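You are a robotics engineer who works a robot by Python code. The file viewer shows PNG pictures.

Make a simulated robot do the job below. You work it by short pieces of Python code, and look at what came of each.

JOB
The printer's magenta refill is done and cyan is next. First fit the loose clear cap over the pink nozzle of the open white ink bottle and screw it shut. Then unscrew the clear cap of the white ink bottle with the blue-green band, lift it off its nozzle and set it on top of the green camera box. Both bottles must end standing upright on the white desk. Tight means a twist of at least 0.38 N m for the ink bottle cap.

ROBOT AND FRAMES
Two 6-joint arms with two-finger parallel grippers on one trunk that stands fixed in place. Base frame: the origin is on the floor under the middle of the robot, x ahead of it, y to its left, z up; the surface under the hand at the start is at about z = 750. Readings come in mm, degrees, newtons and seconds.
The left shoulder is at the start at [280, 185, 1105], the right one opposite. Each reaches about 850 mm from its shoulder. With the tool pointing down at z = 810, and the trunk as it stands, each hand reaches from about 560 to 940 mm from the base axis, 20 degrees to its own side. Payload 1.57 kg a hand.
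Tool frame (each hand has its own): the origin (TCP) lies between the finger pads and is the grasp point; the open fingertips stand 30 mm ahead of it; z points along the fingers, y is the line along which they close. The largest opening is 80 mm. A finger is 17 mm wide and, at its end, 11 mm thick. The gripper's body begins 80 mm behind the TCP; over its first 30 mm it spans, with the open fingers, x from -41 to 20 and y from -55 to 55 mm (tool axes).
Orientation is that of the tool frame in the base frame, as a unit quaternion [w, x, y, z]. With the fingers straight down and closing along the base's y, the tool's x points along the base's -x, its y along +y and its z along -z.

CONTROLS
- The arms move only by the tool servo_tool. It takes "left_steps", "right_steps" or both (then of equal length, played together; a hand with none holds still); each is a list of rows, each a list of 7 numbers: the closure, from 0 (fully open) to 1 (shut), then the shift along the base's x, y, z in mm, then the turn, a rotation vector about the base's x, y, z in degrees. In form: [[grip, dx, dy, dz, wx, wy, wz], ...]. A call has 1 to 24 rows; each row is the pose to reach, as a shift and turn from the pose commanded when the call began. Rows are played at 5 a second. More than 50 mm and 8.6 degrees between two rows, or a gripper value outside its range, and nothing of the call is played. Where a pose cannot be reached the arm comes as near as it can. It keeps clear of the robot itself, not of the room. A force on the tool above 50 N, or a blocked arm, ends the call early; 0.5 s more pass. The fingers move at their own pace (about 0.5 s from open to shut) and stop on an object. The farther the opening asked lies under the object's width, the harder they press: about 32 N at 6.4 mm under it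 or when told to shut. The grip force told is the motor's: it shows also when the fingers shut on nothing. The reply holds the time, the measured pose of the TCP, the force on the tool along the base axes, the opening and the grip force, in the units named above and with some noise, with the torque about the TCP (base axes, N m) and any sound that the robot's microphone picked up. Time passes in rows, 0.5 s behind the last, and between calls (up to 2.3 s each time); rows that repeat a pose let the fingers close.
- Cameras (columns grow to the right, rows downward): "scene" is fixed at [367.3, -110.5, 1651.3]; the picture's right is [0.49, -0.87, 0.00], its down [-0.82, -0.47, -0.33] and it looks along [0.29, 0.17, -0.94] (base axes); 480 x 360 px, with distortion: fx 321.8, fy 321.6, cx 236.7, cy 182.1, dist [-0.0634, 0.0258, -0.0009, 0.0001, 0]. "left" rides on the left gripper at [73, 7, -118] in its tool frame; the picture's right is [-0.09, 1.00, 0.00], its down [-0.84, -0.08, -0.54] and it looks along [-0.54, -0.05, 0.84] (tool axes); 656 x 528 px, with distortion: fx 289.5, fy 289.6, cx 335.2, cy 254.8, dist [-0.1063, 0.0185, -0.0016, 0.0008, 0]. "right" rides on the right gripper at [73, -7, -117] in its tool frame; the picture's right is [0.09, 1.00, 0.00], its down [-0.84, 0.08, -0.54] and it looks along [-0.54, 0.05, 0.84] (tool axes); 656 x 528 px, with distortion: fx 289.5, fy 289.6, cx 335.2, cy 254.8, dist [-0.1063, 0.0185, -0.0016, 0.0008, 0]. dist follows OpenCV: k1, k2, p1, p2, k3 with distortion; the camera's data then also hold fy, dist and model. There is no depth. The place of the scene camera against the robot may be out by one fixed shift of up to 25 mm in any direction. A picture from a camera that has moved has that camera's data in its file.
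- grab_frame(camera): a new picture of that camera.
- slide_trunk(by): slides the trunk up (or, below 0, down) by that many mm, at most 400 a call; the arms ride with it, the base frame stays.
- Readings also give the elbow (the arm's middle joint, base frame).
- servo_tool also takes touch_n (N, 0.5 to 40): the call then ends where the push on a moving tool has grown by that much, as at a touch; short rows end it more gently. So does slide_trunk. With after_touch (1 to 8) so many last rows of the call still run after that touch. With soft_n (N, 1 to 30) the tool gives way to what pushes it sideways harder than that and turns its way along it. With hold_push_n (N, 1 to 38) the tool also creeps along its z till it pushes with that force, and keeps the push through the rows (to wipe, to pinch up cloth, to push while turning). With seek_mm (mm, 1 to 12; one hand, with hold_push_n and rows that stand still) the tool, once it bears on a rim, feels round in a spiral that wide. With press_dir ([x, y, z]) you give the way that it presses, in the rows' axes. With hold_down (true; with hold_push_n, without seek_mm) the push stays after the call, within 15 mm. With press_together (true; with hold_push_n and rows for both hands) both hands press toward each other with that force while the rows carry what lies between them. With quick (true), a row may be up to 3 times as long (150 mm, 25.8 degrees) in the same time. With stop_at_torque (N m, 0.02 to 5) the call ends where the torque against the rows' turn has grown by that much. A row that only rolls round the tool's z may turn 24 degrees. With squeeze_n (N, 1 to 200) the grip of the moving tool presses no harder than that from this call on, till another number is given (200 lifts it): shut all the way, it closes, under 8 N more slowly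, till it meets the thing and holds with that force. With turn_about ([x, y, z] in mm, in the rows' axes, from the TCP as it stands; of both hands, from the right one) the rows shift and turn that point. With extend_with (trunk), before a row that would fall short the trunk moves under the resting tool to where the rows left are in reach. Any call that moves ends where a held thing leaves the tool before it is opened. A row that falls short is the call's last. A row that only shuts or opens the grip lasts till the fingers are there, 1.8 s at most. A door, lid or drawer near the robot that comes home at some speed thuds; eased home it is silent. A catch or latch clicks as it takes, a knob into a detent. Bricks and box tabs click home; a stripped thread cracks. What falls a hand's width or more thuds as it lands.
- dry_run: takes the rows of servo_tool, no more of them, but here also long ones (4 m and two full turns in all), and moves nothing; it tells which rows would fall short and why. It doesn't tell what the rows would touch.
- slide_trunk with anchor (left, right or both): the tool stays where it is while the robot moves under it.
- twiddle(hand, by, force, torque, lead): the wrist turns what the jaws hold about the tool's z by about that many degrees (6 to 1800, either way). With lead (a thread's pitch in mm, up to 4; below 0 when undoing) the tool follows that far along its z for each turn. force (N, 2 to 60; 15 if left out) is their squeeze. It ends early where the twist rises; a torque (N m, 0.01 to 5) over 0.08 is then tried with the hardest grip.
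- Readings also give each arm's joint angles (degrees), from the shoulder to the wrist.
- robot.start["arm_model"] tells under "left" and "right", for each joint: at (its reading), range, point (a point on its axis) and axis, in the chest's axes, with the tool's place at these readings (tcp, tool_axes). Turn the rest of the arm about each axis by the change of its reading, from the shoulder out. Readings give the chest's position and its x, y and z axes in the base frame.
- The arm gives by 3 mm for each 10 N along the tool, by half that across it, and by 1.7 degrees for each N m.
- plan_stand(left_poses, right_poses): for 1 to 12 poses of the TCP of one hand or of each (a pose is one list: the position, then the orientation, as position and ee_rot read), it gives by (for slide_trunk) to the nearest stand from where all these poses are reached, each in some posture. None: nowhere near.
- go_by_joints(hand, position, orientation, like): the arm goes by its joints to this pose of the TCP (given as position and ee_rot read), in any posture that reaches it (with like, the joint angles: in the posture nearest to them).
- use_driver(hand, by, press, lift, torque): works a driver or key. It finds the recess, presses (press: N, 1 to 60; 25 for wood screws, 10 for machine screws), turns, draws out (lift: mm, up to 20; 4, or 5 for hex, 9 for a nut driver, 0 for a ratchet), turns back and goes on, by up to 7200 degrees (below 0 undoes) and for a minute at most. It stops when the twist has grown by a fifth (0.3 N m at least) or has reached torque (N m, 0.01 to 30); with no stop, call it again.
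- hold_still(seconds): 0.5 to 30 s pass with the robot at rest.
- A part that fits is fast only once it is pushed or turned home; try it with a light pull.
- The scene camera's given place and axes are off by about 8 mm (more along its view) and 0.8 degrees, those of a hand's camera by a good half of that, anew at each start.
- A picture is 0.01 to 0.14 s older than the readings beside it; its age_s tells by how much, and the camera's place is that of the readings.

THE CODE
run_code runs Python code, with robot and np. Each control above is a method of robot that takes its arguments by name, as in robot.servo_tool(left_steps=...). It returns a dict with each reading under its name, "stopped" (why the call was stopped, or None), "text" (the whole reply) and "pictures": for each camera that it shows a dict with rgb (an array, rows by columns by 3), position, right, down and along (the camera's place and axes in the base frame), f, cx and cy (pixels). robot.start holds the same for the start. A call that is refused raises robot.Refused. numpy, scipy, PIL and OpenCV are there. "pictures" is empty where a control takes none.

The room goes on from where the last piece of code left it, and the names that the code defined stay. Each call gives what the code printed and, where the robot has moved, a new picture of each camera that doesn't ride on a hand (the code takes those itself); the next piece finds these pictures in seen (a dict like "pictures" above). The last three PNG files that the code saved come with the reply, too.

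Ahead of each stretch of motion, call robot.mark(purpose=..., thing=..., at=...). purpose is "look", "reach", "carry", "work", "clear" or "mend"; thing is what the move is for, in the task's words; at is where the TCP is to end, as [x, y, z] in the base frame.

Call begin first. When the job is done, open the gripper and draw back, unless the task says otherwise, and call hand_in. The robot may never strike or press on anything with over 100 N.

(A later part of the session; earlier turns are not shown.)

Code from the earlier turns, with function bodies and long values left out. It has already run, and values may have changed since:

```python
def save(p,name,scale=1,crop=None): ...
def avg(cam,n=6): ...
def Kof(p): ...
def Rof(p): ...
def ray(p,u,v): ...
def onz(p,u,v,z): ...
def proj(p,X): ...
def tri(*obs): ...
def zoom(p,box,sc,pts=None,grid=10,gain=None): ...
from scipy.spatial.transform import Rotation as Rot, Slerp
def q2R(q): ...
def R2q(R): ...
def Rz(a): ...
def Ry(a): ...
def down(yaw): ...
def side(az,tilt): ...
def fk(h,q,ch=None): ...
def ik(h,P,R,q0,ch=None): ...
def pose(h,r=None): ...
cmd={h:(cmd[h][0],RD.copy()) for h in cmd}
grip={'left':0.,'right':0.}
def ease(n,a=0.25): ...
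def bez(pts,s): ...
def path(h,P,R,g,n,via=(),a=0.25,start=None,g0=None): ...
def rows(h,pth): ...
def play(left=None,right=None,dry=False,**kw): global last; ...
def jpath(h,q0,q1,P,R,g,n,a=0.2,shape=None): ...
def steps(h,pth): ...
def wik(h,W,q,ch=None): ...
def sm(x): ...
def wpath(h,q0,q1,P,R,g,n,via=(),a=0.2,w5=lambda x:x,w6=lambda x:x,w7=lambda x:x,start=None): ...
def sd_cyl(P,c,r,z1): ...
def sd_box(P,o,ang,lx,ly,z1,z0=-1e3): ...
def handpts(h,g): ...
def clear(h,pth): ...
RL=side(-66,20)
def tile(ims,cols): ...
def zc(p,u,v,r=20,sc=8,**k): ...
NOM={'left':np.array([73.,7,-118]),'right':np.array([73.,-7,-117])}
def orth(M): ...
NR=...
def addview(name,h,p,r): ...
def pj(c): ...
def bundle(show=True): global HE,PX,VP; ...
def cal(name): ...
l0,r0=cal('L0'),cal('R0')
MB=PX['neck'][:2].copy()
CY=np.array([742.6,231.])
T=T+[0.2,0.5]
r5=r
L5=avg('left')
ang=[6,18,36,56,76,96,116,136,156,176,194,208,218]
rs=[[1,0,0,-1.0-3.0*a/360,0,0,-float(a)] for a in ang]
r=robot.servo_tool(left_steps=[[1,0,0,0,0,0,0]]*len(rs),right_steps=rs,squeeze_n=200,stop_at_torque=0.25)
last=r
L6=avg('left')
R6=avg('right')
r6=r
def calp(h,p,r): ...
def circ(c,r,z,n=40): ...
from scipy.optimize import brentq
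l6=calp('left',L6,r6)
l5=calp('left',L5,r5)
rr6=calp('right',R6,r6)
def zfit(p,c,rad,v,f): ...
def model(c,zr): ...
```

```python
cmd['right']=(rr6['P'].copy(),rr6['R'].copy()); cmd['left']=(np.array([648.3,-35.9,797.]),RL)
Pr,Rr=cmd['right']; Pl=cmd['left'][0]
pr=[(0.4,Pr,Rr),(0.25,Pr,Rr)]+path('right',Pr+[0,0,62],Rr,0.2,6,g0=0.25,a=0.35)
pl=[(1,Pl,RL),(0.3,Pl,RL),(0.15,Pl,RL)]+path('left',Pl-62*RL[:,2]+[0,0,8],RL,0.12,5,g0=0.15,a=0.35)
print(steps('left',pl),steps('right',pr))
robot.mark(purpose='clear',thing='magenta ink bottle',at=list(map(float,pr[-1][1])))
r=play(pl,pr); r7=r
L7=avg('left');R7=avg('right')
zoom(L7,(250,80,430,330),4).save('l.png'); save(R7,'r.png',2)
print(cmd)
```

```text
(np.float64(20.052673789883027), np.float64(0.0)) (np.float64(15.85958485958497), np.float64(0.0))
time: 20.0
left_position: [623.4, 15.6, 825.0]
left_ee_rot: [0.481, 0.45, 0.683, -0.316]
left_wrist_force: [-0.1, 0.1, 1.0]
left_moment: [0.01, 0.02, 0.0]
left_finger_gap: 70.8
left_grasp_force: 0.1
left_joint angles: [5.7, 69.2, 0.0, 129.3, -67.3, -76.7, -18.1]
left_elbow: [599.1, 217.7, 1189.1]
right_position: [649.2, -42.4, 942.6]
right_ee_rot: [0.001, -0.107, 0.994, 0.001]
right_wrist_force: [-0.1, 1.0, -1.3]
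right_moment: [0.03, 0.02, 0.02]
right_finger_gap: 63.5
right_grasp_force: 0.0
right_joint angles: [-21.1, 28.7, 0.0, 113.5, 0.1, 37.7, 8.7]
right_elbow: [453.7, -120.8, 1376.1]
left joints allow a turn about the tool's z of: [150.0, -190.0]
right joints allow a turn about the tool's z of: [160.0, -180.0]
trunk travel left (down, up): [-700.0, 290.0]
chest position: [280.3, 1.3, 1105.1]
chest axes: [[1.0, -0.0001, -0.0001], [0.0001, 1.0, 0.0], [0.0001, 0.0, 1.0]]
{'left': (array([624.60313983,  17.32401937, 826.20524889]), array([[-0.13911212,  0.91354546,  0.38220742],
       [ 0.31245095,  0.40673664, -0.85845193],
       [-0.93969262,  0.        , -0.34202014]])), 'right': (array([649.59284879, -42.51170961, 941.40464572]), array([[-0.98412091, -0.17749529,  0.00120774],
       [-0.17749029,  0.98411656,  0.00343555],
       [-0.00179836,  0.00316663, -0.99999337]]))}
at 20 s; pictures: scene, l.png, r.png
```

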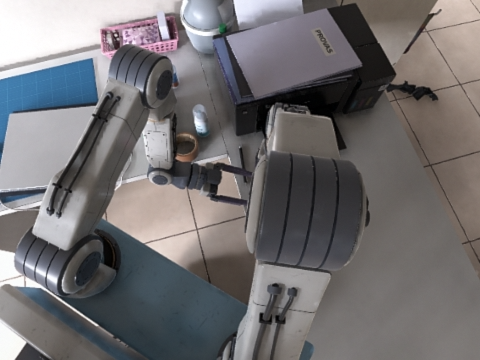

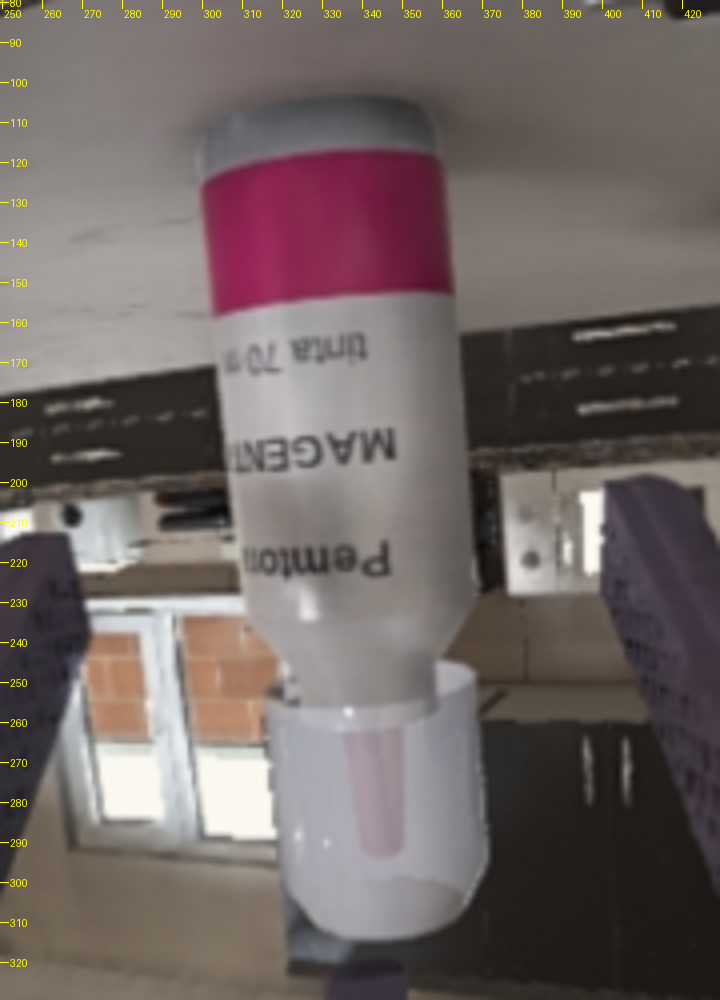

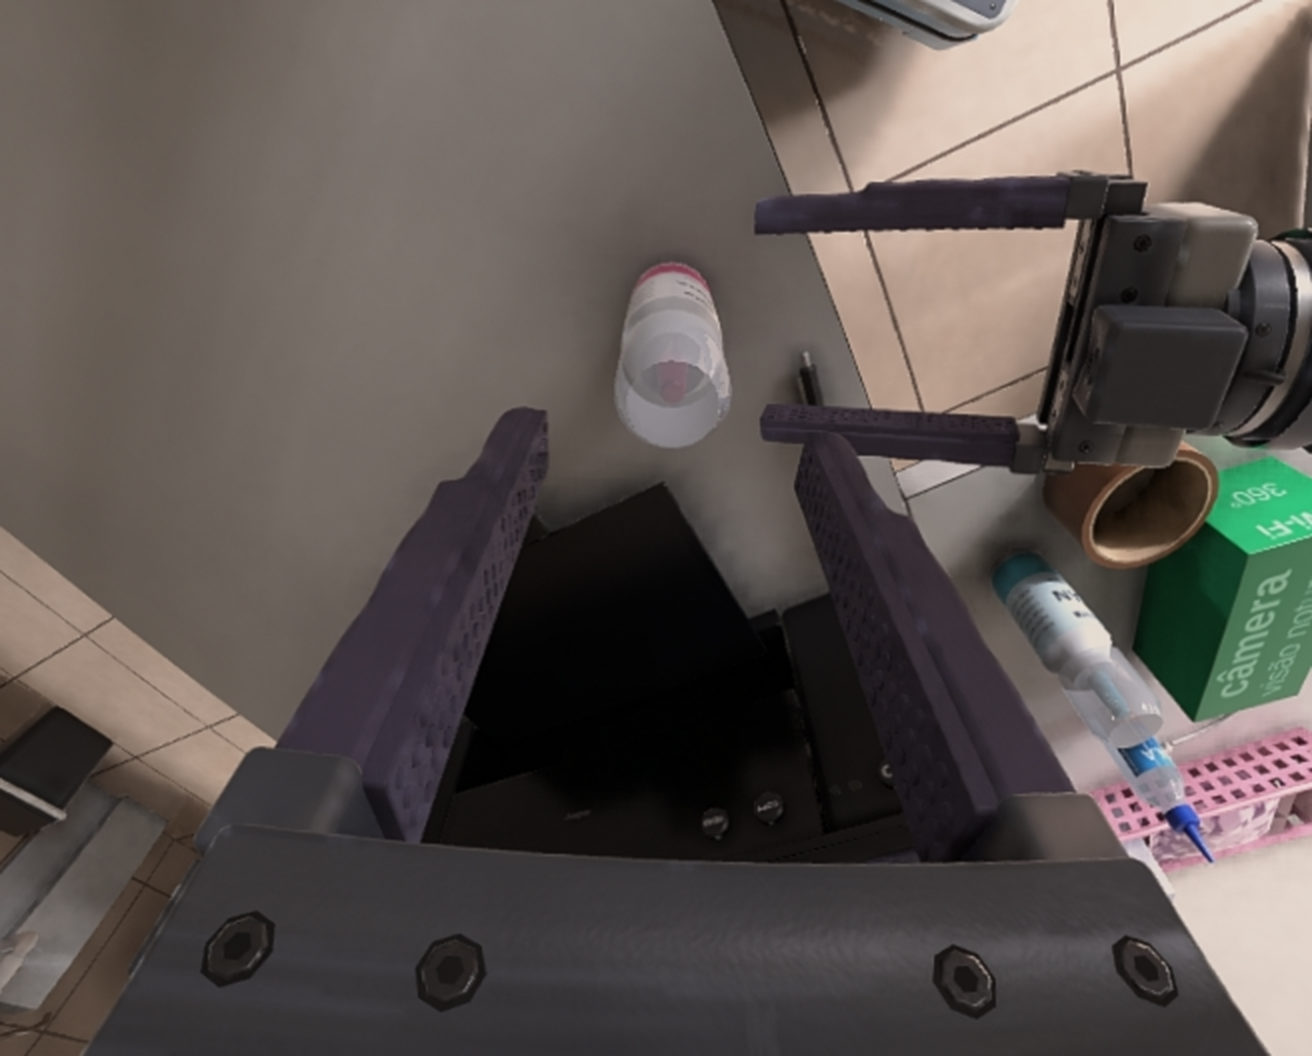

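```python
l7=calp('left',L7,r7); rr7=calp('right',R7,r7)
cmd['left']=(l7['P']+[0.5,0.8,0.5],l7['R']); cmd['right']=(rr7['P']+[0.3,0,-0.7],rr7['R'])
print(tri((l0,340.5,286.7),(r0,624,307.5),(rr6,627,417)))
CY=np.array([741.5,231.3])
RS=side(45,25); GR=np.r_[CY,807]-8*RS[:,2]; PR=GR-66*RS[:,2]+[0,0,4]
LD=down(-110); PLc=np.r_[CY,965]
qL0=np.array(last['left_joint angles']); qR0=np.array(last['right_joint angles'])
qL1,e=ik('left',PLc,LD,[5,30,0,100,0,50,-110]); qR1,e2=ik('right',PR,RS,[-40,65,0,110,0,-65,0]); qRg,_=ik('right',GR,RS,qR1)
print(qL1,e,qR1,e2,qRg); print(fk('right',qR1)[2][[3,5]].round(),fk('right',qRg)[2][[3,5]].round())
def armpts(h,g,p,R,q):
    H=handpts(h,g); A=np.c_[p+H[:,:3]@R.T,H[:,3]]; J=fk(h,q)[2]
    ex=[np.r_[J[a]+(J[b]-J[a])*t,rad] for a,b,rad in((1,3,60),(3,4,58),(4,5,48)) for t in np.linspace(0.3 if a==1 else 0,1,6)]
    return np.vstack([A,ex])
def mutual(pl,ql,pr,qr):
    out=[]
    for a,qa,b,qb in zip(pl,ql,pr,qr):
        A=armpts('left',*a,qa);B=armpts('right',*b,qb)
        out.append(round(float((np.linalg.norm(A[:,None,:3]-B[None,:,:3],axis=2)-A[:,None,3]-B[None,:,3]).min())))
    return out
def wpath2(h,q0,q1,P,R,g,s,via=(),w5=lambda x:x,w6=lambda x:x,w7=lambda x:x):
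    out=[]; P0,R0_=cmd[h]
    p0,r0_,j0=fk(h,q0); p1,r1_,j1=fk(h,q1); Ws=bez([j0[5],*via,j1[5]],s)
    e0=Rot.from_matrix(R0_@r0_.T).as_rotvec(); e1=Rot.from_matrix(R@r1_.T).as_rotvec(); qs=[]; q=q0.copy()
    for x,W in zip(s,Ws):
        q=wik(h,W,q); q[4:]=q0[4:]+(q1-q0)[4:]*np.array([w5(x),w6(x),w7(x)]); p,r,_=fk(h,q); qs.append(q.copy())
        out.append((grip[h]+(g-grip[h])*x,p+(P0-p0)*(1-x)+(P-p1)*x,Rot.from_rotvec(e0*(1-x)+e1*x).as_matrix()@r))
    return out,qs
pl,ql=wpath2('left',qL0,qL1,PLc,LD,0.25,ease(24,0.2),via=[[570,200,1130],[640,225,1240]],w5=lambda x:np.clip(x/.55,0,1),w6=lambda x:x,w7=lambda x:np.clip((x-.2)/.8,0,1))
pr,qr=wpath2('right',qR0,qR1,PR,RS,0.12,np.r_[np.zeros(7),ease(17,0.3)],via=[[560,0,1080]],w5=lambda x:np.clip((x-.35)/.65,0,1))
for a,qa,b,qb in zip(pl,ql,pr,qr): print(a[1].round(),qa.round(),b[1].round(),qb.round())
print(steps('left',pl),steps('right',pr)); print(clear('left',pl)); print(clear('right',pr)); print(mutual(pl,ql,pr,qr))
play(pl,pr,dry=True);
```

```text
(array([741.3, 230.6, 882.1]), [1.4, 1.8, 2.3])
[   5.6   35.4    0.    95.2   -0.    49.4 -115.6] 0.0 [-39.6  62.1   0.  116.4  -5.4 -63.5   0.2] 0.0 [-40.4  69.8   0.   99.4  -5.1 -54.3   1. ]
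[[ 517.   12. 1228.]
 [ 550.   39.  937.]] [[ 524.   24. 1185.]
 [ 593.   82.  906.]]
[625.  17. 825.] [  6.  69.   0. 130. -67. -76. -18.] [649. -43. 942.] [-21.  29.   0. 114.   0.  38.   9.]
[629.  22. 823.] [  6.  67.   0. 130. -65. -74. -18.] [649. -43. 942.] [-21.  29.   0. 114.   0.  38.   9.]
[636.  31. 821.] [  5.  65.   0. 131. -61. -71. -18.] [649. -43. 942.] [-21.  29.   0. 114.   0.  38.   9.]
[645.  46. 819.] [  5.  62.   0. 133. -57. -66. -18.] [649. -43. 942.] [-21.  29.   0. 114.   0.  38.   9.]
[656.  67. 819.] [  5.  58.   0. 134. -51. -60. -18.] [649. -43. 942.] [-21.  29.   0. 114.   0.  38.   9.]
[667.  91. 823.] [  5.  54.   0. 136. -44. -53. -18.] [649. -43. 942.] [-21.  29.   0. 114.   0.  38.   9.]
[676. 117. 831.] [  5.  49.   0. 137. -38. -46. -23.] [649. -43. 942.] [-21.  29.   0. 114.   0.  38.   9.]
[683. 141. 842.] [  5.  45.   0. 137. -32. -40. -29.] [650. -41. 941.] [-21.  29.   0. 114.   0.  37.   9.]
[689. 165. 856.] [  5.  41.   0. 137. -25. -33. -36.] [650. -37. 936.] [-22.  29.   0. 115.   0.  34.   8.]
[693. 185. 872.] [  5.  37.   0. 137. -19. -27. -42.] [651. -30. 929.] [-23.  29.   0. 116.   0.  30.   8.]
[696. 201. 888.] [  5.  33.   0. 136. -12. -20. -48.] [653. -20. 919.] [-24.  30.   0. 118.   0.  24.   8.]
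[698. 213. 905.] [  5.  30.   0. 134.  -6. -14. -55.] [655.  -6. 907.] [-26.  31.   0. 120.   0.  17.   7.]
[700. 220. 921.] [  5.  27.   0. 132.   0.  -7. -61.] [658.  11. 894.] [-27.  33.   0. 122.   0.   8.   6.]
[704. 221. 936.] [  5.  25.   0. 130.   0.  -1. -67.] [662.  29. 881.] [-29.  36.   0. 124.  -0.  -0.   6.]
[709. 223. 951.] [  5.  24.   0. 127.   0.   6. -74.] [666.  47. 870.] [-31.  38.   0. 124.  -1.  -9.   5.]
[715. 225. 964.] [  5.  23.   0. 123.   0.  13. -80.] [671.  68. 859.] [-33.  42.   0. 125.  -2. -17.   4.]
[722. 227. 974.] [  5.  23.   0. 119.   0.  19. -86.] [675.  89. 851.] [-34.  45.   0. 124.  -2. -26.   3.]
[730. 229. 981.] [  5.  24.   0. 114.   0.  26. -93.] [680. 111. 844.] [-36.  49.   0. 123.  -3. -34.   3.]
[737. 231. 982.] [  6.  27.   0. 108.   0.  32. -99.] [684. 133. 840.] [-37.  53.   0. 122.  -4. -43.   2.]
[741. 232. 978.] [   6.   29.    0.  104.    0.   38. -105.] [688. 152. 839.] [-38.  56.   0. 120.  -4. -50.   1.]
[742. 232. 973.] [   6.   32.    0.  100.    0.   43. -110.] [691. 166. 839.] [-39.  59.   0. 119.  -5. -56.   1.]
[742. 232. 969.] [   6.   34.    0.   97.    0.   47. -113.] [693. 176. 841.] [-39.  61.   0. 117.  -5. -60.   0.]
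[742. 231. 966.] [   6.   35.    0.   96.    0.   49. -115.] [694. 182. 842.] [-40.  62.   0. 117.  -5. -63.   0.]
[742. 231. 965.] [   6.   35.    0.   95.    0.   49. -116.] [694. 184. 842.] [-40.  62.   0. 116.  -5. -64.   0.]
(np.float64(28.1989894160492), np.float64(7.997287054351956)) (np.float64(23.273729296428474), np.float64(6.66278767982877))
{'tape': (43.6, 3, [76.0, 7.0, -126.0]), 'cyan': (-7.7, 10, [9.0, 33.0, 30.0]), 'mag': (24.2, 2, [-9.0, -35.0, 30.0]), 'printer': (43.4, 7, [-9.0, 45.0, 30.0]), 'tray': (62.8, 0, [-9.0, 46.0, 30.0]), 'desk': (39.3, 4, [9.0, -45.0, 30.0])}
{'tape': (22.9, 19, [9.0, 46.0, 30.0]), 'cyan': (30.4, 23, [-9.0, -35.0, 30.0]), 'mag': (-5.6, 11, [9.0, -33.0, 30.0]), 'box': (59.1, 23, [-9.0, 46.0, 30.0]), 'printer': (34.4, 19, [-9.0, -46.0, 30.0]), 'tray': (65.1, 14, [9.0, -44.0, 30.0]), 'desk': (62.0, 18, [9.0, -46.0, 30.0])}
[83, 84, 84, 83, 83, 84, 93, 103, 110, 113, 112, 102, 87, 80, 77, 83, 97, 103, 106, 106, 101, 96, 94, 93]
every row is in reach
at 20 s; pictures: scene
```

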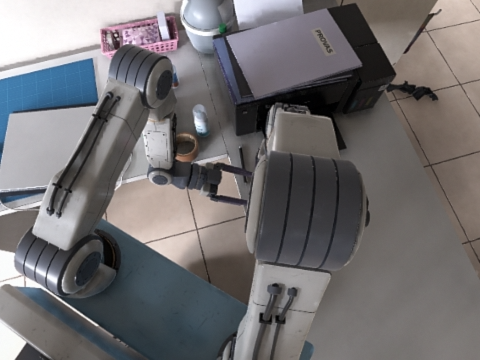

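```python
short=lambda c:{a:b[:2] for a,b in c.items()}
for via in ([[535,190,1150],[560,200,1260]],[[530,170,1130],[540,190,1260]],[[535,180,1100],[530,190,1200],[620,220,1250]]):
  for k in(0,-0.15,0.15):
    pl,ql=wpath2('left',qL0,qL1,PLc,LD,0.25,ease(24,0.18),via=via,w5=lambda x:np.clip(x/(.56-k*.25),0,1),w6=lambda x:x+k*x*(1-x),w7=lambda x:np.clip((x-.2)/.8,0,1))
    print(via,k,np.round(steps('left',pl),1),np.max(ql,0)[3].round(),max(p[1][2] for p in pl).round(),short(clear('left',pl)))
for via in ([[620,30,1175],[545,20,1040]],[[600,20,1170]],[[610,40,1180],[550,30,1080]]):
  for k in(0,0.3):
    pr,qr=wpath2('right',qR0,qR1,PR,RS,0.12,np.r_[np.zeros(7),ease(17,0.3)],via=via,w5=lambda x:np.clip((x-.35)/.65,0,1),w6=lambda x:x+k*x*(1-x))
    print(via,k,np.round(steps('right',pr),1),max(p[1][2] for p in pr).round(),short(clear('right',pr)))
```

```text
[[535, 190, 1150], [560, 200, 1260]] 0 [27.5  7.8] 143.0 1002.0 {'tape': (52.3, 3), 'cyan': (24.1, 9), 'mag': (27.0, 1), 'printer': (51.9, 23), 'tray': (63.1, 0), 'desk': (45.8, 4)}
[[535, 190, 1150], [560, 200, 1260]] -0.15 [28.  8.] 143.0 1008.0 {'tape': (53.2, 3), 'cyan': (31.6, 9), 'mag': (25.6, 2), 'printer': (50.9, 21), 'tray': (63.2, 0), 'desk': (52.2, 3)}
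[[535, 190, 1150], [560, 200, 1260]] 0.15 [27.4  8.6] 143.0 997.0 {'tape': (51.5, 3), 'cyan': (29.0, 10), 'mag': (27.5, 1), 'printer': (51.9, 23), 'tray': (63.1, 0), 'desk': (38.6, 4)}
[[530, 170, 1130], [540, 190, 1260]] 0 [27.1  7.8] 144.0 1000.0 {'tape': (55.2, 2), 'cyan': (38.4, 10), 'mag': (27.4, 2), 'printer': (51.9, 23), 'tray': (63.0, 0), 'desk': (45.5, 4)}
[[530, 170, 1130], [540, 190, 1260]] -0.15 [27.9  7.8] 144.0 1007.0 {'tape': (55.9, 2), 'cyan': (49.5, 10), 'mag': (26.0, 2), 'printer': (50.9, 20), 'tray': (63.1, 0), 'desk': (52.0, 3)}
[[530, 170, 1130], [540, 190, 1260]] 0.15 [26.6  8.4] 144.0 995.0 {'tape': (54.4, 2), 'cyan': (39.0, 10), 'mag': (28.0, 1), 'printer': (51.9, 23), 'tray': (63.0, 0), 'desk': (38.3, 4)}
[[535, 180, 1100], [530, 190, 1200], [620, 220, 1250]] 0 [27.9  7.8] 144.0 1004.0 {'tape': (54.4, 2), 'cyan': (35.6, 9), 'mag': (27.1, 2), 'printer': (51.9, 23), 'tray': (63.0, 0), 'desk': (46.2, 4)}
[[535, 180, 1100], [530, 190, 1200], [620, 220, 1250]] -0.15 [28.7  8.1] 144.0 1010.0 {'tape': (55.1, 2), 'cyan': (43.5, 9), 'mag': (25.6, 2), 'printer': (51.1, 21), 'tray': (63.1, 0), 'desk': (52.5, 3)}
[[535, 180, 1100], [530, 190, 1200], [620, 220, 1250]] 0.15 [27.3  8.4] 144.0 999.0 {'tape': (53.6, 2), 'cyan': (36.3, 10), 'mag': (27.7, 1), 'printer': (51.9, 23), 'tray': (63.0, 0), 'desk': (38.9, 4)}
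[[620, 30, 1175], [545, 20, 1040]] 0 [23.6  5.8] 943.0 {'tape': (26.6, 20), 'cyan': (30.4, 23), 'mag': (28.0, 10), 'box': (59.1, 23), 'printer': (38.5, 19), 'desk': (63.2, 23)}
[[620, 30, 1175], [545, 20, 1040]] 0.3 [26.3  6.9] 943.0 {'tape': (29.4, 23), 'cyan': (30.4, 23), 'mag': (31.0, 8), 'box': (59.1, 23), 'printer': (32.2, 18), 'desk': (63.2, 23)}
[[600, 20, 1170]] 0 [24.7  5.9] 942.0 {'tape': (28.6, 20), 'cyan': (29.8, 21), 'mag': (21.6, 10), 'box': (59.1, 23), 'printer': (30.2, 18), 'desk': (63.2, 23)}
[[600, 20, 1170]] 0.3 [26.1  6.8] 942.0 {'tape': (29.4, 23), 'cyan': (26.3, 19), 'mag': (28.4, 9), 'box': (59.1, 23), 'printer': (21.3, 18), 'desk': (63.2, 23)}
[[610, 40, 1180], [550, 30, 1080]] 0 [27.   6.3] 945.0 {'tape': (29.0, 21), 'cyan': (30.4, 23), 'mag': (31.7, 8), 'box': (59.1, 23), 'printer': (40.1, 19), 'desk': (63.2, 23)}
[[610, 40, 1180], [550, 30, 1080]] 0.3 [30.4  7.6] 948.0 {'tape': (29.4, 23), 'cyan': (30.4, 23), 'mag': (31.8, 8), 'box': (59.1, 23), 'printer': (34.1, 17), 'desk': (63.2, 23)}
at 20 s; pictures: none, as the robot has not moved
```

```python
k=-0.15
pl,ql=wpath2('left',qL0,qL1,PLc,LD,0.25,ease(24,0.18),via=[[530,170,1130],[540,190,1260]],w5=lambda x:np.clip(x/(.56-k*.25),0,1),w6=lambda x:x+k*x*(1-x),w7=lambda x:np.clip((x-.2)/.8,0,1))
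pr,qr=wpath2('right',qR0,qR1,PR,RS,0.15,np.r_[np.zeros(7),ease(17,0.3)],via=[[610,40,1180],[550,30,1080]],w5=lambda x:np.clip((x-.4)/.6,0,1))
m=mutual(pl,ql,pr,qr); print(m,short(clear('left',pl)),short(clear('right',pr)))
d=play(pl,pr,dry=True)
if min(m)>45 and 'every row is in reach' in d['text']:
    robot.mark(purpose='reach',thing='cyan ink bottle and its clear cap',at=list(map(float,PLc)))
    r=play(pl,pr); r8=r
    L8=avg('left');R8=avg('right')
    save(L8,'l.png',2); save(R8,'r.png',2)
```

```text
[83, 83, 81, 81, 81, 81, 85, 88, 88, 82, 70, 51, 35, 19, 32, 55, 73, 89, 96, 98, 97, 95, 93, 93] {'tape': (55.9, 2), 'cyan': (49.5, 10), 'mag': (26.0, 2), 'printer': (50.9, 20), 'tray': (63.1, 0), 'desk': (52.0, 3)} {'tape': (29.0, 21), 'cyan': (29.6, 23), 'mag': (31.7, 8), 'box': (60.2, 23), 'printer': (40.8, 19), 'desk': (63.2, 23)}
every row is in reach
at 20 s; pictures: scene
```

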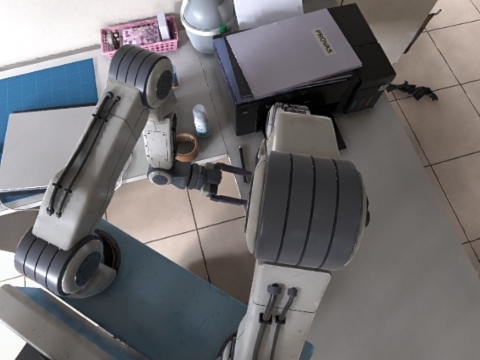

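```python
pl,ql=wpath2('left',qL0,qL1,PLc,LD,0.25,ease(24,0.18),via=[[528,195,1130],[538,240,1260]],w5=lambda x:np.clip(x/(.56-k*.25),0,1),w6=lambda x:x+k*x*(1-x),w7=lambda x:np.clip((x-.2)/.8,0,1))
pr,qr=wpath2('right',qR0,qR1,PR,RS,0.15,np.r_[np.zeros(8),ease(16,0.3)],via=[[610,30,1180],[550,20,1080]],w5=lambda x:np.clip((x-.4)/.6,0,1))
m=mutual(pl,ql,pr,qr); cl,cr=clear('left',pl),clear('right',pr); print(m,short(cl),short(cr),steps('left',pl),steps('right',pr),np.max(ql,0)[3])
d=play(pl,pr,dry=True)
if min(m)>45 and min(v[0] for v in [*cl.values(),*cr.values()])>22 and 'every row is in reach' in d['text']:
    robot.mark(purpose='reach',thing='cyan ink bottle and its clear cap',at=list(map(float,PLc)))
    r=play(pl,pr); r8=r
    L8=avg('left');R8=avg('right')
    save(L8,'l.png',2); save(R8,'r.png',2)
```

```text
[83, 84, 84, 84, 86, 88, 95, 104, 113, 115, 110, 98, 80, 67, 65, 77, 92, 106, 108, 106, 100, 96, 94, 93] {'tape': (53.8, 2), 'cyan': (22.8, 9), 'mag': (26.4, 2), 'printer': (51.9, 23), 'tray': (63.2, 0), 'desk': (52.3, 3)} {'tape': (28.1, 20), 'cyan': (29.6, 23), 'mag': (31.8, 9), 'box': (60.2, 23), 'printer': (39.7, 19), 'desk': (63.2, 23)} (np.float64(30.408881808496407), np.float64(8.410322181709008)) (np.float64(26.260653590374588), np.float64(6.288031040255881)) 143.82664801293905
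every row is in reach
time: 25.4
left_position: [741.6, 231.3, 964.2]
left_ee_rot: [0.002, 0.819, 0.574, 0.002]
left_wrist_force: [-0.1, 0.3, -0.6]
left_moment: [0.02, 0.01, 0.01]
left_finger_gap: 61.7
left_grasp_force: 0.0
left_joint angles: [5.9, 35.3, 0.0, 95.5, 0.1, 49.0, -115.8]
left_elbow: [497.5, 207.1, 1352.4]
right_position: [694.9, 184.0, 841.4]
right_ee_rot: [0.496, -0.322, 0.78, 0.205]
right_wrist_force: [0.2, 0.6, 0.6]
right_moment: [-0.01, 0.01, 0.04]
right_finger_gap: 66.7
right_grasp_force: 0.1
right_joint angles: [-39.7, 62.0, 0.0, 116.2, -5.3, -63.1, 0.2]
right_elbow: [516.7, 12.0, 1228.3]
left joints allow a turn about the tool's z of: [50.0, -280.0]
right joints allow a turn about the tool's z of: [170.0, -170.0]
trunk travel left (down, up): [-700.0, 290.0]
chest position: [280.3, 1.4, 1105.2]
chest axes: [[1.0, 0.0, -0.0001], [0.0, 1.0, 0.0], [0.0001, 0.0, 1.0]]
at 25 s; pictures: scene, l.png, r.png
```

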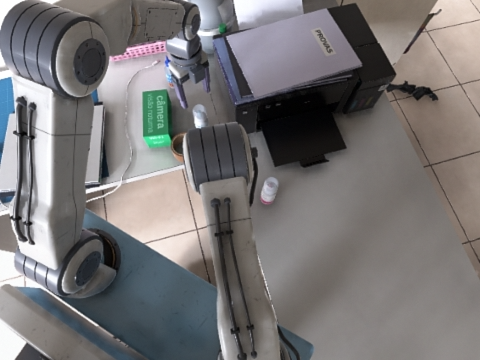

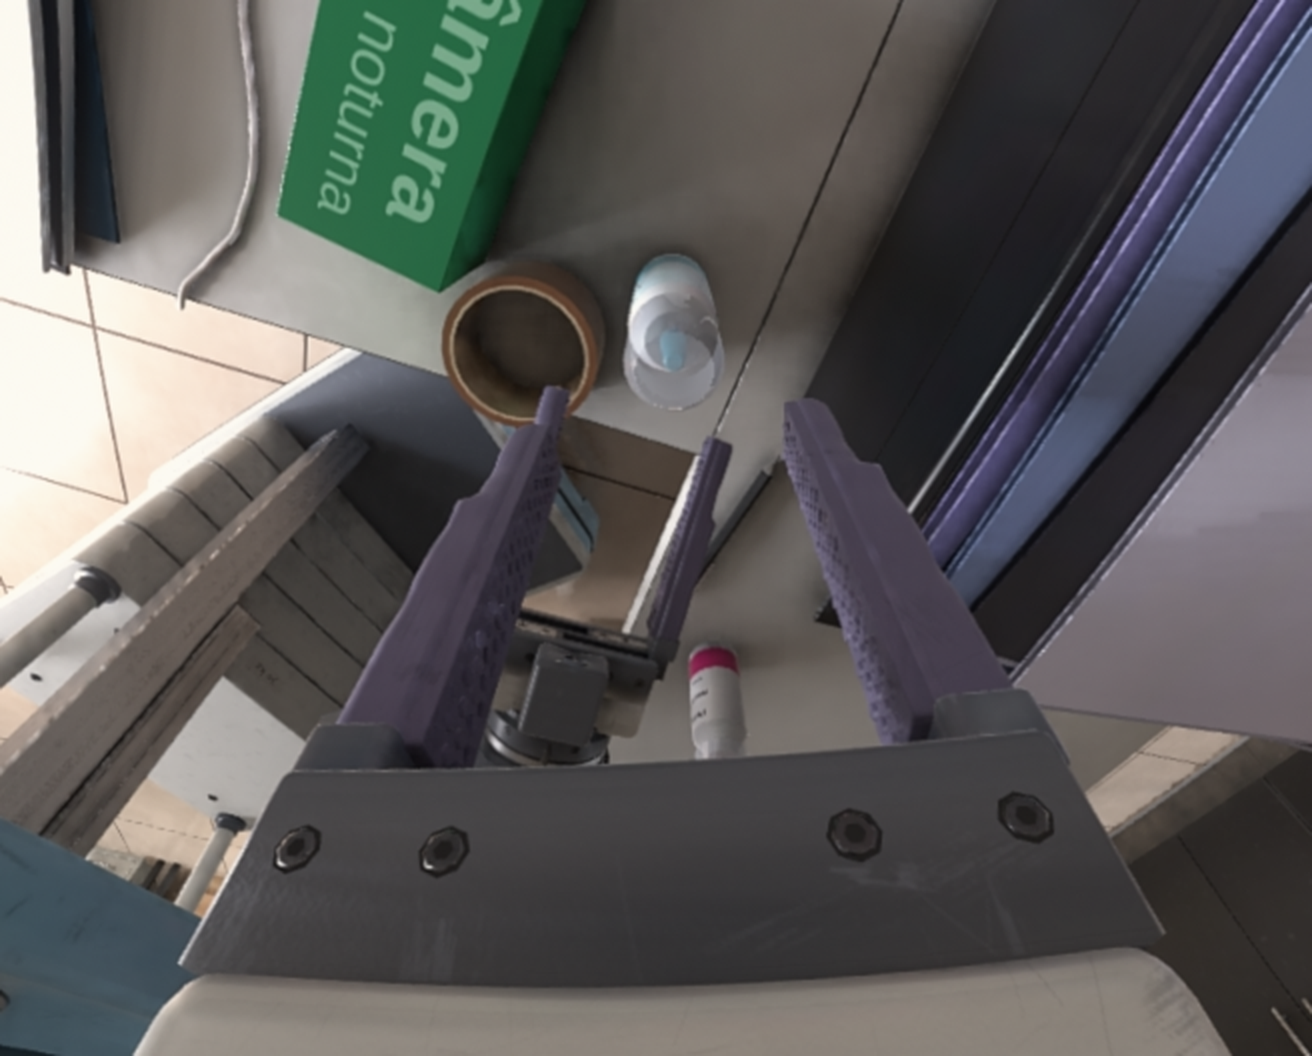

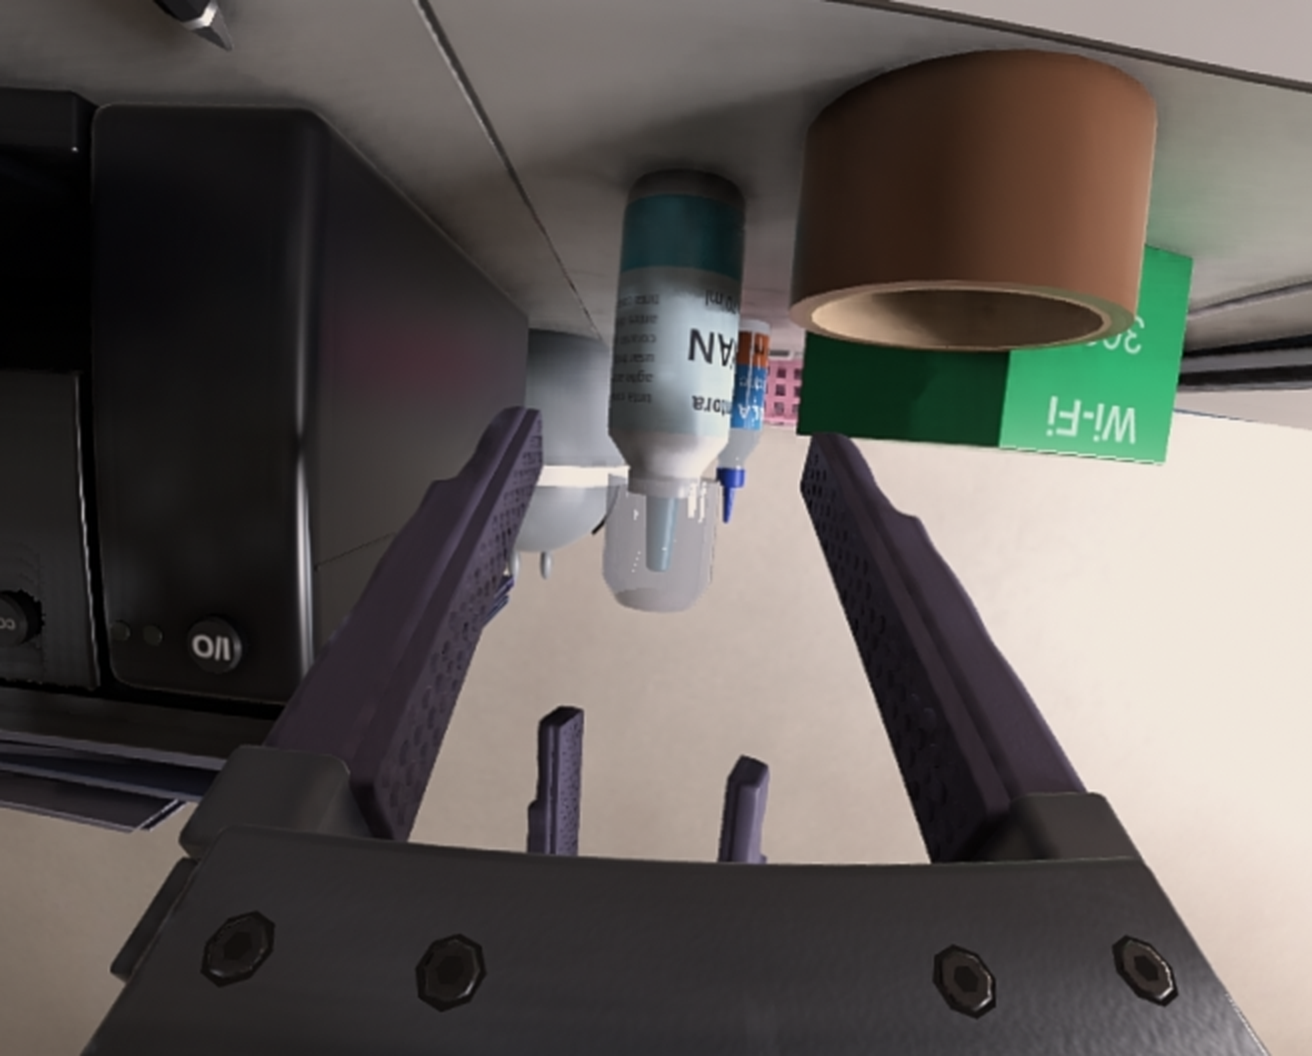

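```python
l8=calp('left',L8,r8); rr8=calp('right',R8,r8); print(l8['P'],rr8['P'],cmd['left'][0],cmd['right'][0])
tile([zoom(l8,(300,120,375,210),9,gain=1),zoom(l8,(300,120,375,210),9,proj(l8,model(CY,840.5)),gain=1)],2).save('a.png')
tile([zoom(rr8,(290,205,375,315),8,gain=1),zoom(l7,(300,210,385,320),8,gain=1)],2).save('b.png')
tile([zoom(rr8,(290,75,385,315),5,proj(rr8,model(CY,840.5)),gain=1),zoom(l7,(290,80,385,320),5,proj(l7,model(MB,840.5)),gain=1)],2).save('c.png')
B1=tri((l8,219.5,145),(rr8,500,223),(l0,373.2,215),(rr7,623.5,277));B2=tri((l8,138.5,106.5),(rr8,582,231),(l0,413,185));B3=tri((rr7,597,359.5),(rr8,398.5,217),(l0,428,276))
print(B1,B2,B3)
```

```text
[741.17643319 231.27687511 964.04545753] [694.72355956 183.57765231 842.35054379] [741.5 231.3 965. ] [694.07664295 183.8767193  842.27378947]
(array([657.9, 290. , 821. ]), [1.1, 0.7, 0.7, 0.7]) (array([614.9, 349.2, 820.4]), [0.4, 0.5, 0.3]) (array([783.7, 382.7, 821.3]), [1.4, 0.8, 0.8])
at 25 s; pictures: a.png, b.png, c.png
```

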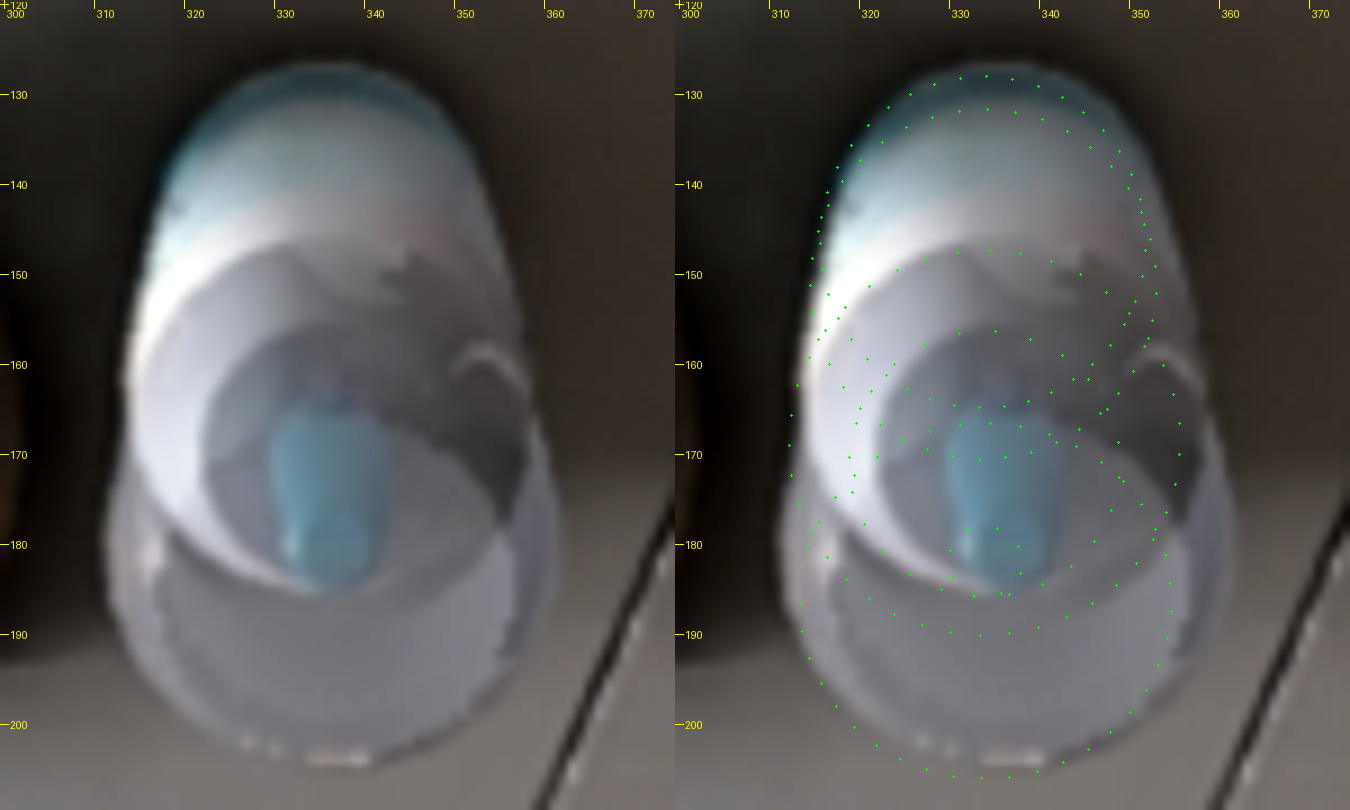

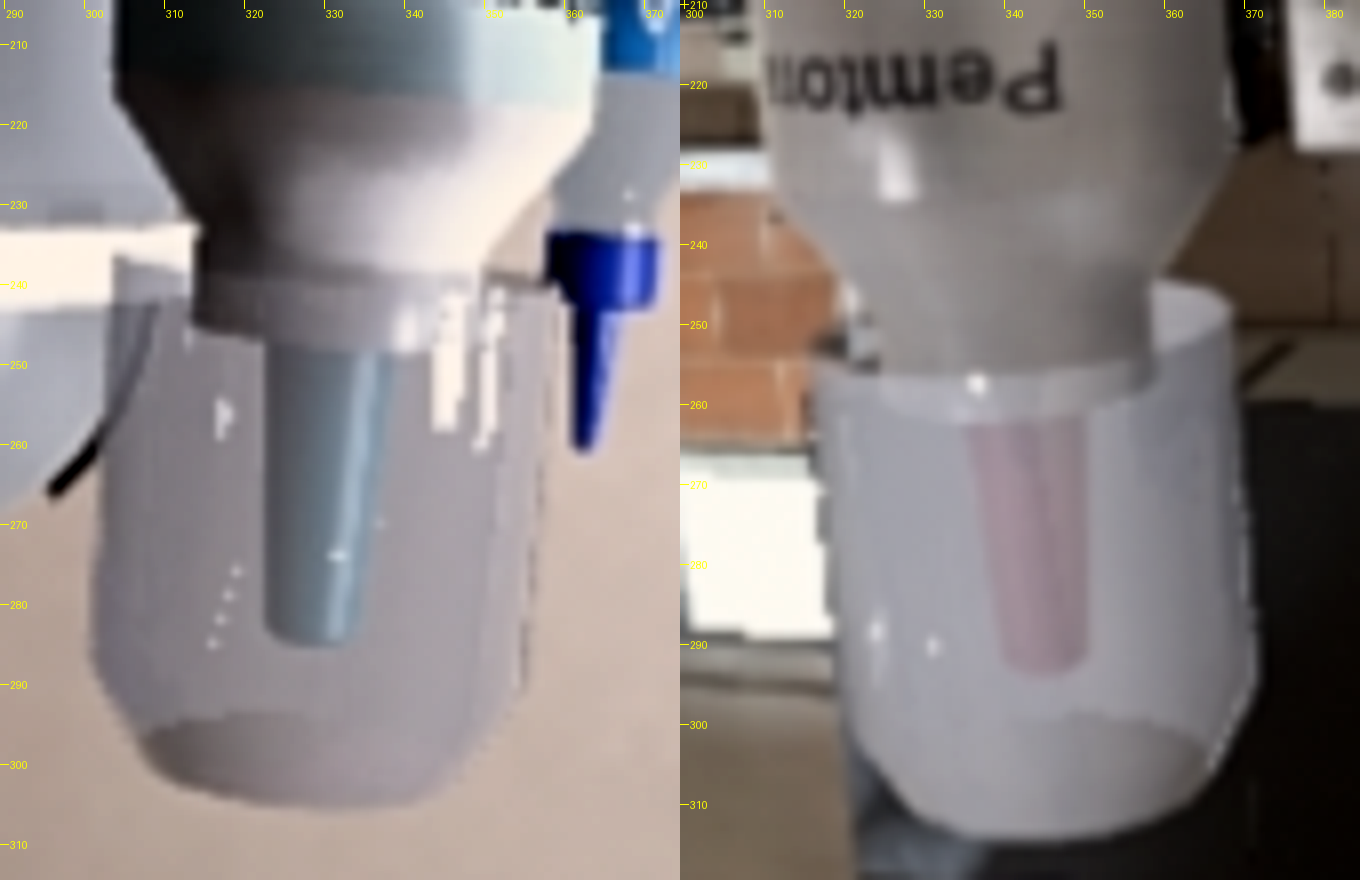

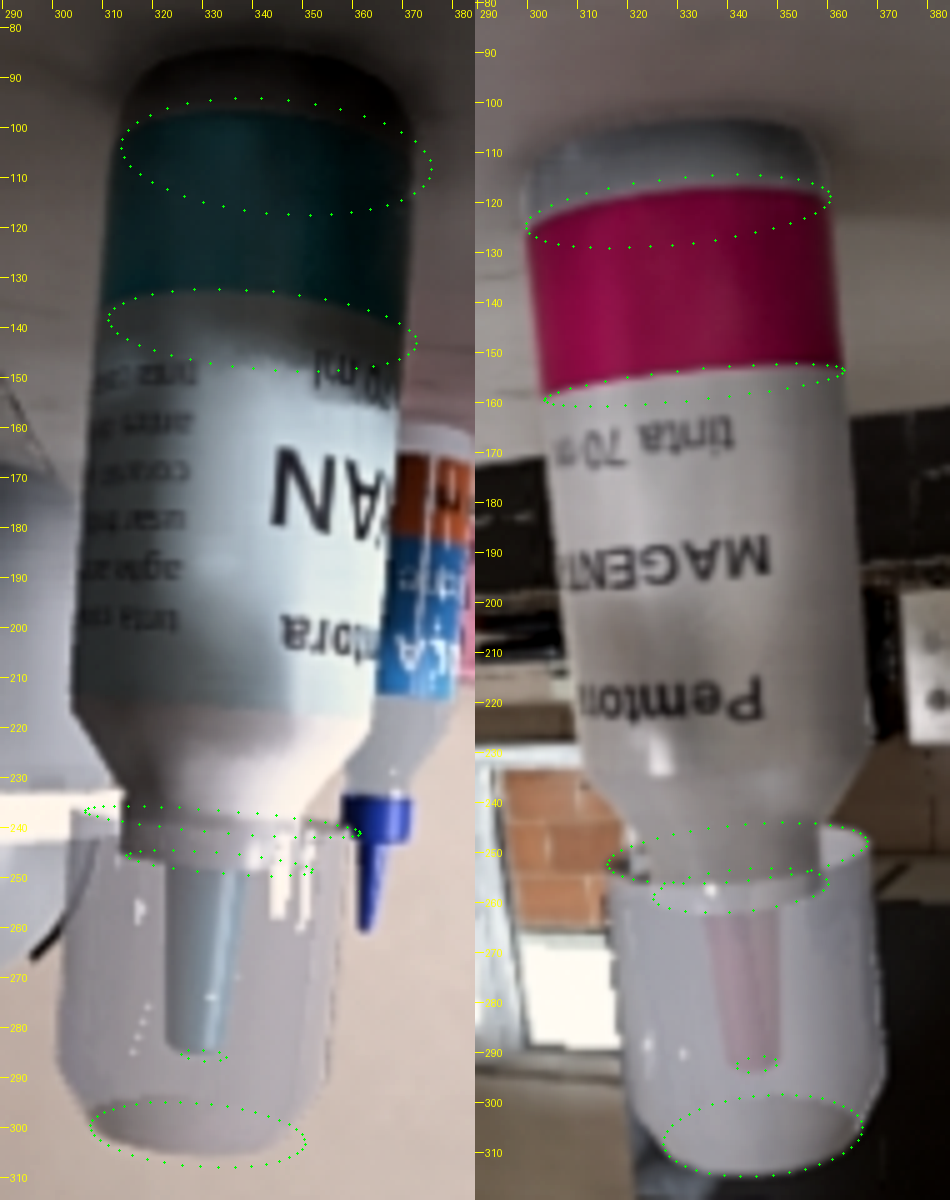

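```python
print(onz(l8,336.2,185.3,882),onz(l8,336.2,180.7,872),onz(l8,336,170.2,846))
print(tri((l8,336.2,180.7),(rr8,328,284.6)),tri((l8,336.2,185.3),(rr8,327,299.6)))
CY=tri((l8,336.2,180.7),(rr8,328,284.6))[0][:2]
for nm,p,c,v in(('cyan',rr8,CY,(285.4,305.8,293.5,248.2,239.9)),('mag',l7,MB,(294.1,314.6,298.5,262.1,256.3))):
    def near(rad,vv,sg=1):
        d=p['position'][:2]-c;d/=np.linalg.norm(d)
        return round(brentq(lambda z:proj(p,np.r_[c+sg*rad*d,z])[0,1]-vv,760,940),1)
    print(nm,'tip',near(3,v[0]),'top',near(14,v[1]),near(14,v[2],-1),'neck',near(11.8,v[3]),'rim',near(17.8,v[4]))
```

```text
[743.28990126 231.52203996 882.        ] [743.36386322 231.46185803 872.        ] [743.45796391 231.47667421 846.        ]
(array([743.4, 231.2, 871.7]), [0.2, 0.2]) (array([743.4, 231.5, 882.2]), [0.2, 0.2])
cyan tip 871.5 top 882.1 881.8 neck 845.7 rim 840.0
mag tip 872.2 top 882.9 882.4 neck 846.3 rim 840.9
at 25 s; pictures: none, as the robot has not moved
```

```python
CY=np.array([743.4,231.35])
GR=np.r_[CY+[-0.4,0.2],807]-8*RS[:,2]; GC=np.r_[CY+[0.2,0],880.5]
pr=path('right',GR,RS,0.3,7,via=[GR-35*RS[:,2]],a=0.3); pl=path('left',GC,LD,0.33,7,via=[GC+[0,0,55]],a=0.3)
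print(short(clear('right',pr)),short(clear('left',pl)))
pr+=[(0.42,GR,RS),(1,GR,RS),(1,GR,RS)]; pl+=[(0.4,GC,LD),(0.46,GC,LD),(1,GC,LD)]
d=play(pl,pr,dry=True)
if 'every row is in reach' in d['text']:
    robot.mark(purpose='reach',thing='cyan ink bottle and its clear cap',at=list(map(float,GC)))
    r=play(pl,pr); r9=r
    L9=avg('left');R9=avg('right')
    save(L9,'l.png',2); save(R9,'r.png',2)
```

```text
{'tape': (10.9, 6), 'cyan': (7.7, 6), 'mag': (61.9, 3), 'box': (55.1, 6), 'printer': (40.2, 6), 'desk': (37.4, 6)} {'tape': (58.6, 6), 'cyan': (8.1, 6), 'box': (67.5, 6), 'printer': (35.2, 6)}
every row is in reach
time: 28.9
left_position: [744.1, 232.5, 878.9]
left_ee_rot: [0.002, 0.819, 0.574, 0.001]
left_wrist_force: [0.2, -0.6, 0.0]
left_mean force: [0.24, -0.19, 0.08]
left_moment: [-0.03, 0.0, 0.0]
left_finger_gap: 35.9
left_grasp_force: 32.0
left_joint angles: [5.8, 45.1, 0.0, 96.7, 0.2, 38.0, -115.8]
left_elbow: [535.4, 212.6, 1308.2]
right_position: [738.5, 226.7, 810.4]
right_ee_rot: [0.499, -0.323, 0.778, 0.205]
right_wrist_force: [-0.4, 0.7, 0.2]
right_mean force: [-0.13, 0.15, 0.39]
right_moment: [0.01, 0.01, -0.01]
right_finger_gap: 37.6
right_grasp_force: 32.9
right_joint angles: [-40.4, 70.2, 0.0, 98.7, -5.1, -54.3, 1.0]
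right_elbow: [525.0, 22.9, 1182.6]
left joints allow a turn about the tool's z of: [50.0, -280.0]
right joints allow a turn about the tool's z of: [170.0, -170.0]
trunk travel left (down, up): [-700.0, 290.0]
chest position: [280.3, 1.3, 1105.2]
chest axes: [[1.0, 0.0, 0.0], [0.0, 1.0, 0.0], [0.0, 0.0, 1.0]]
at 29 s; pictures: scene, l.png, r.png
```

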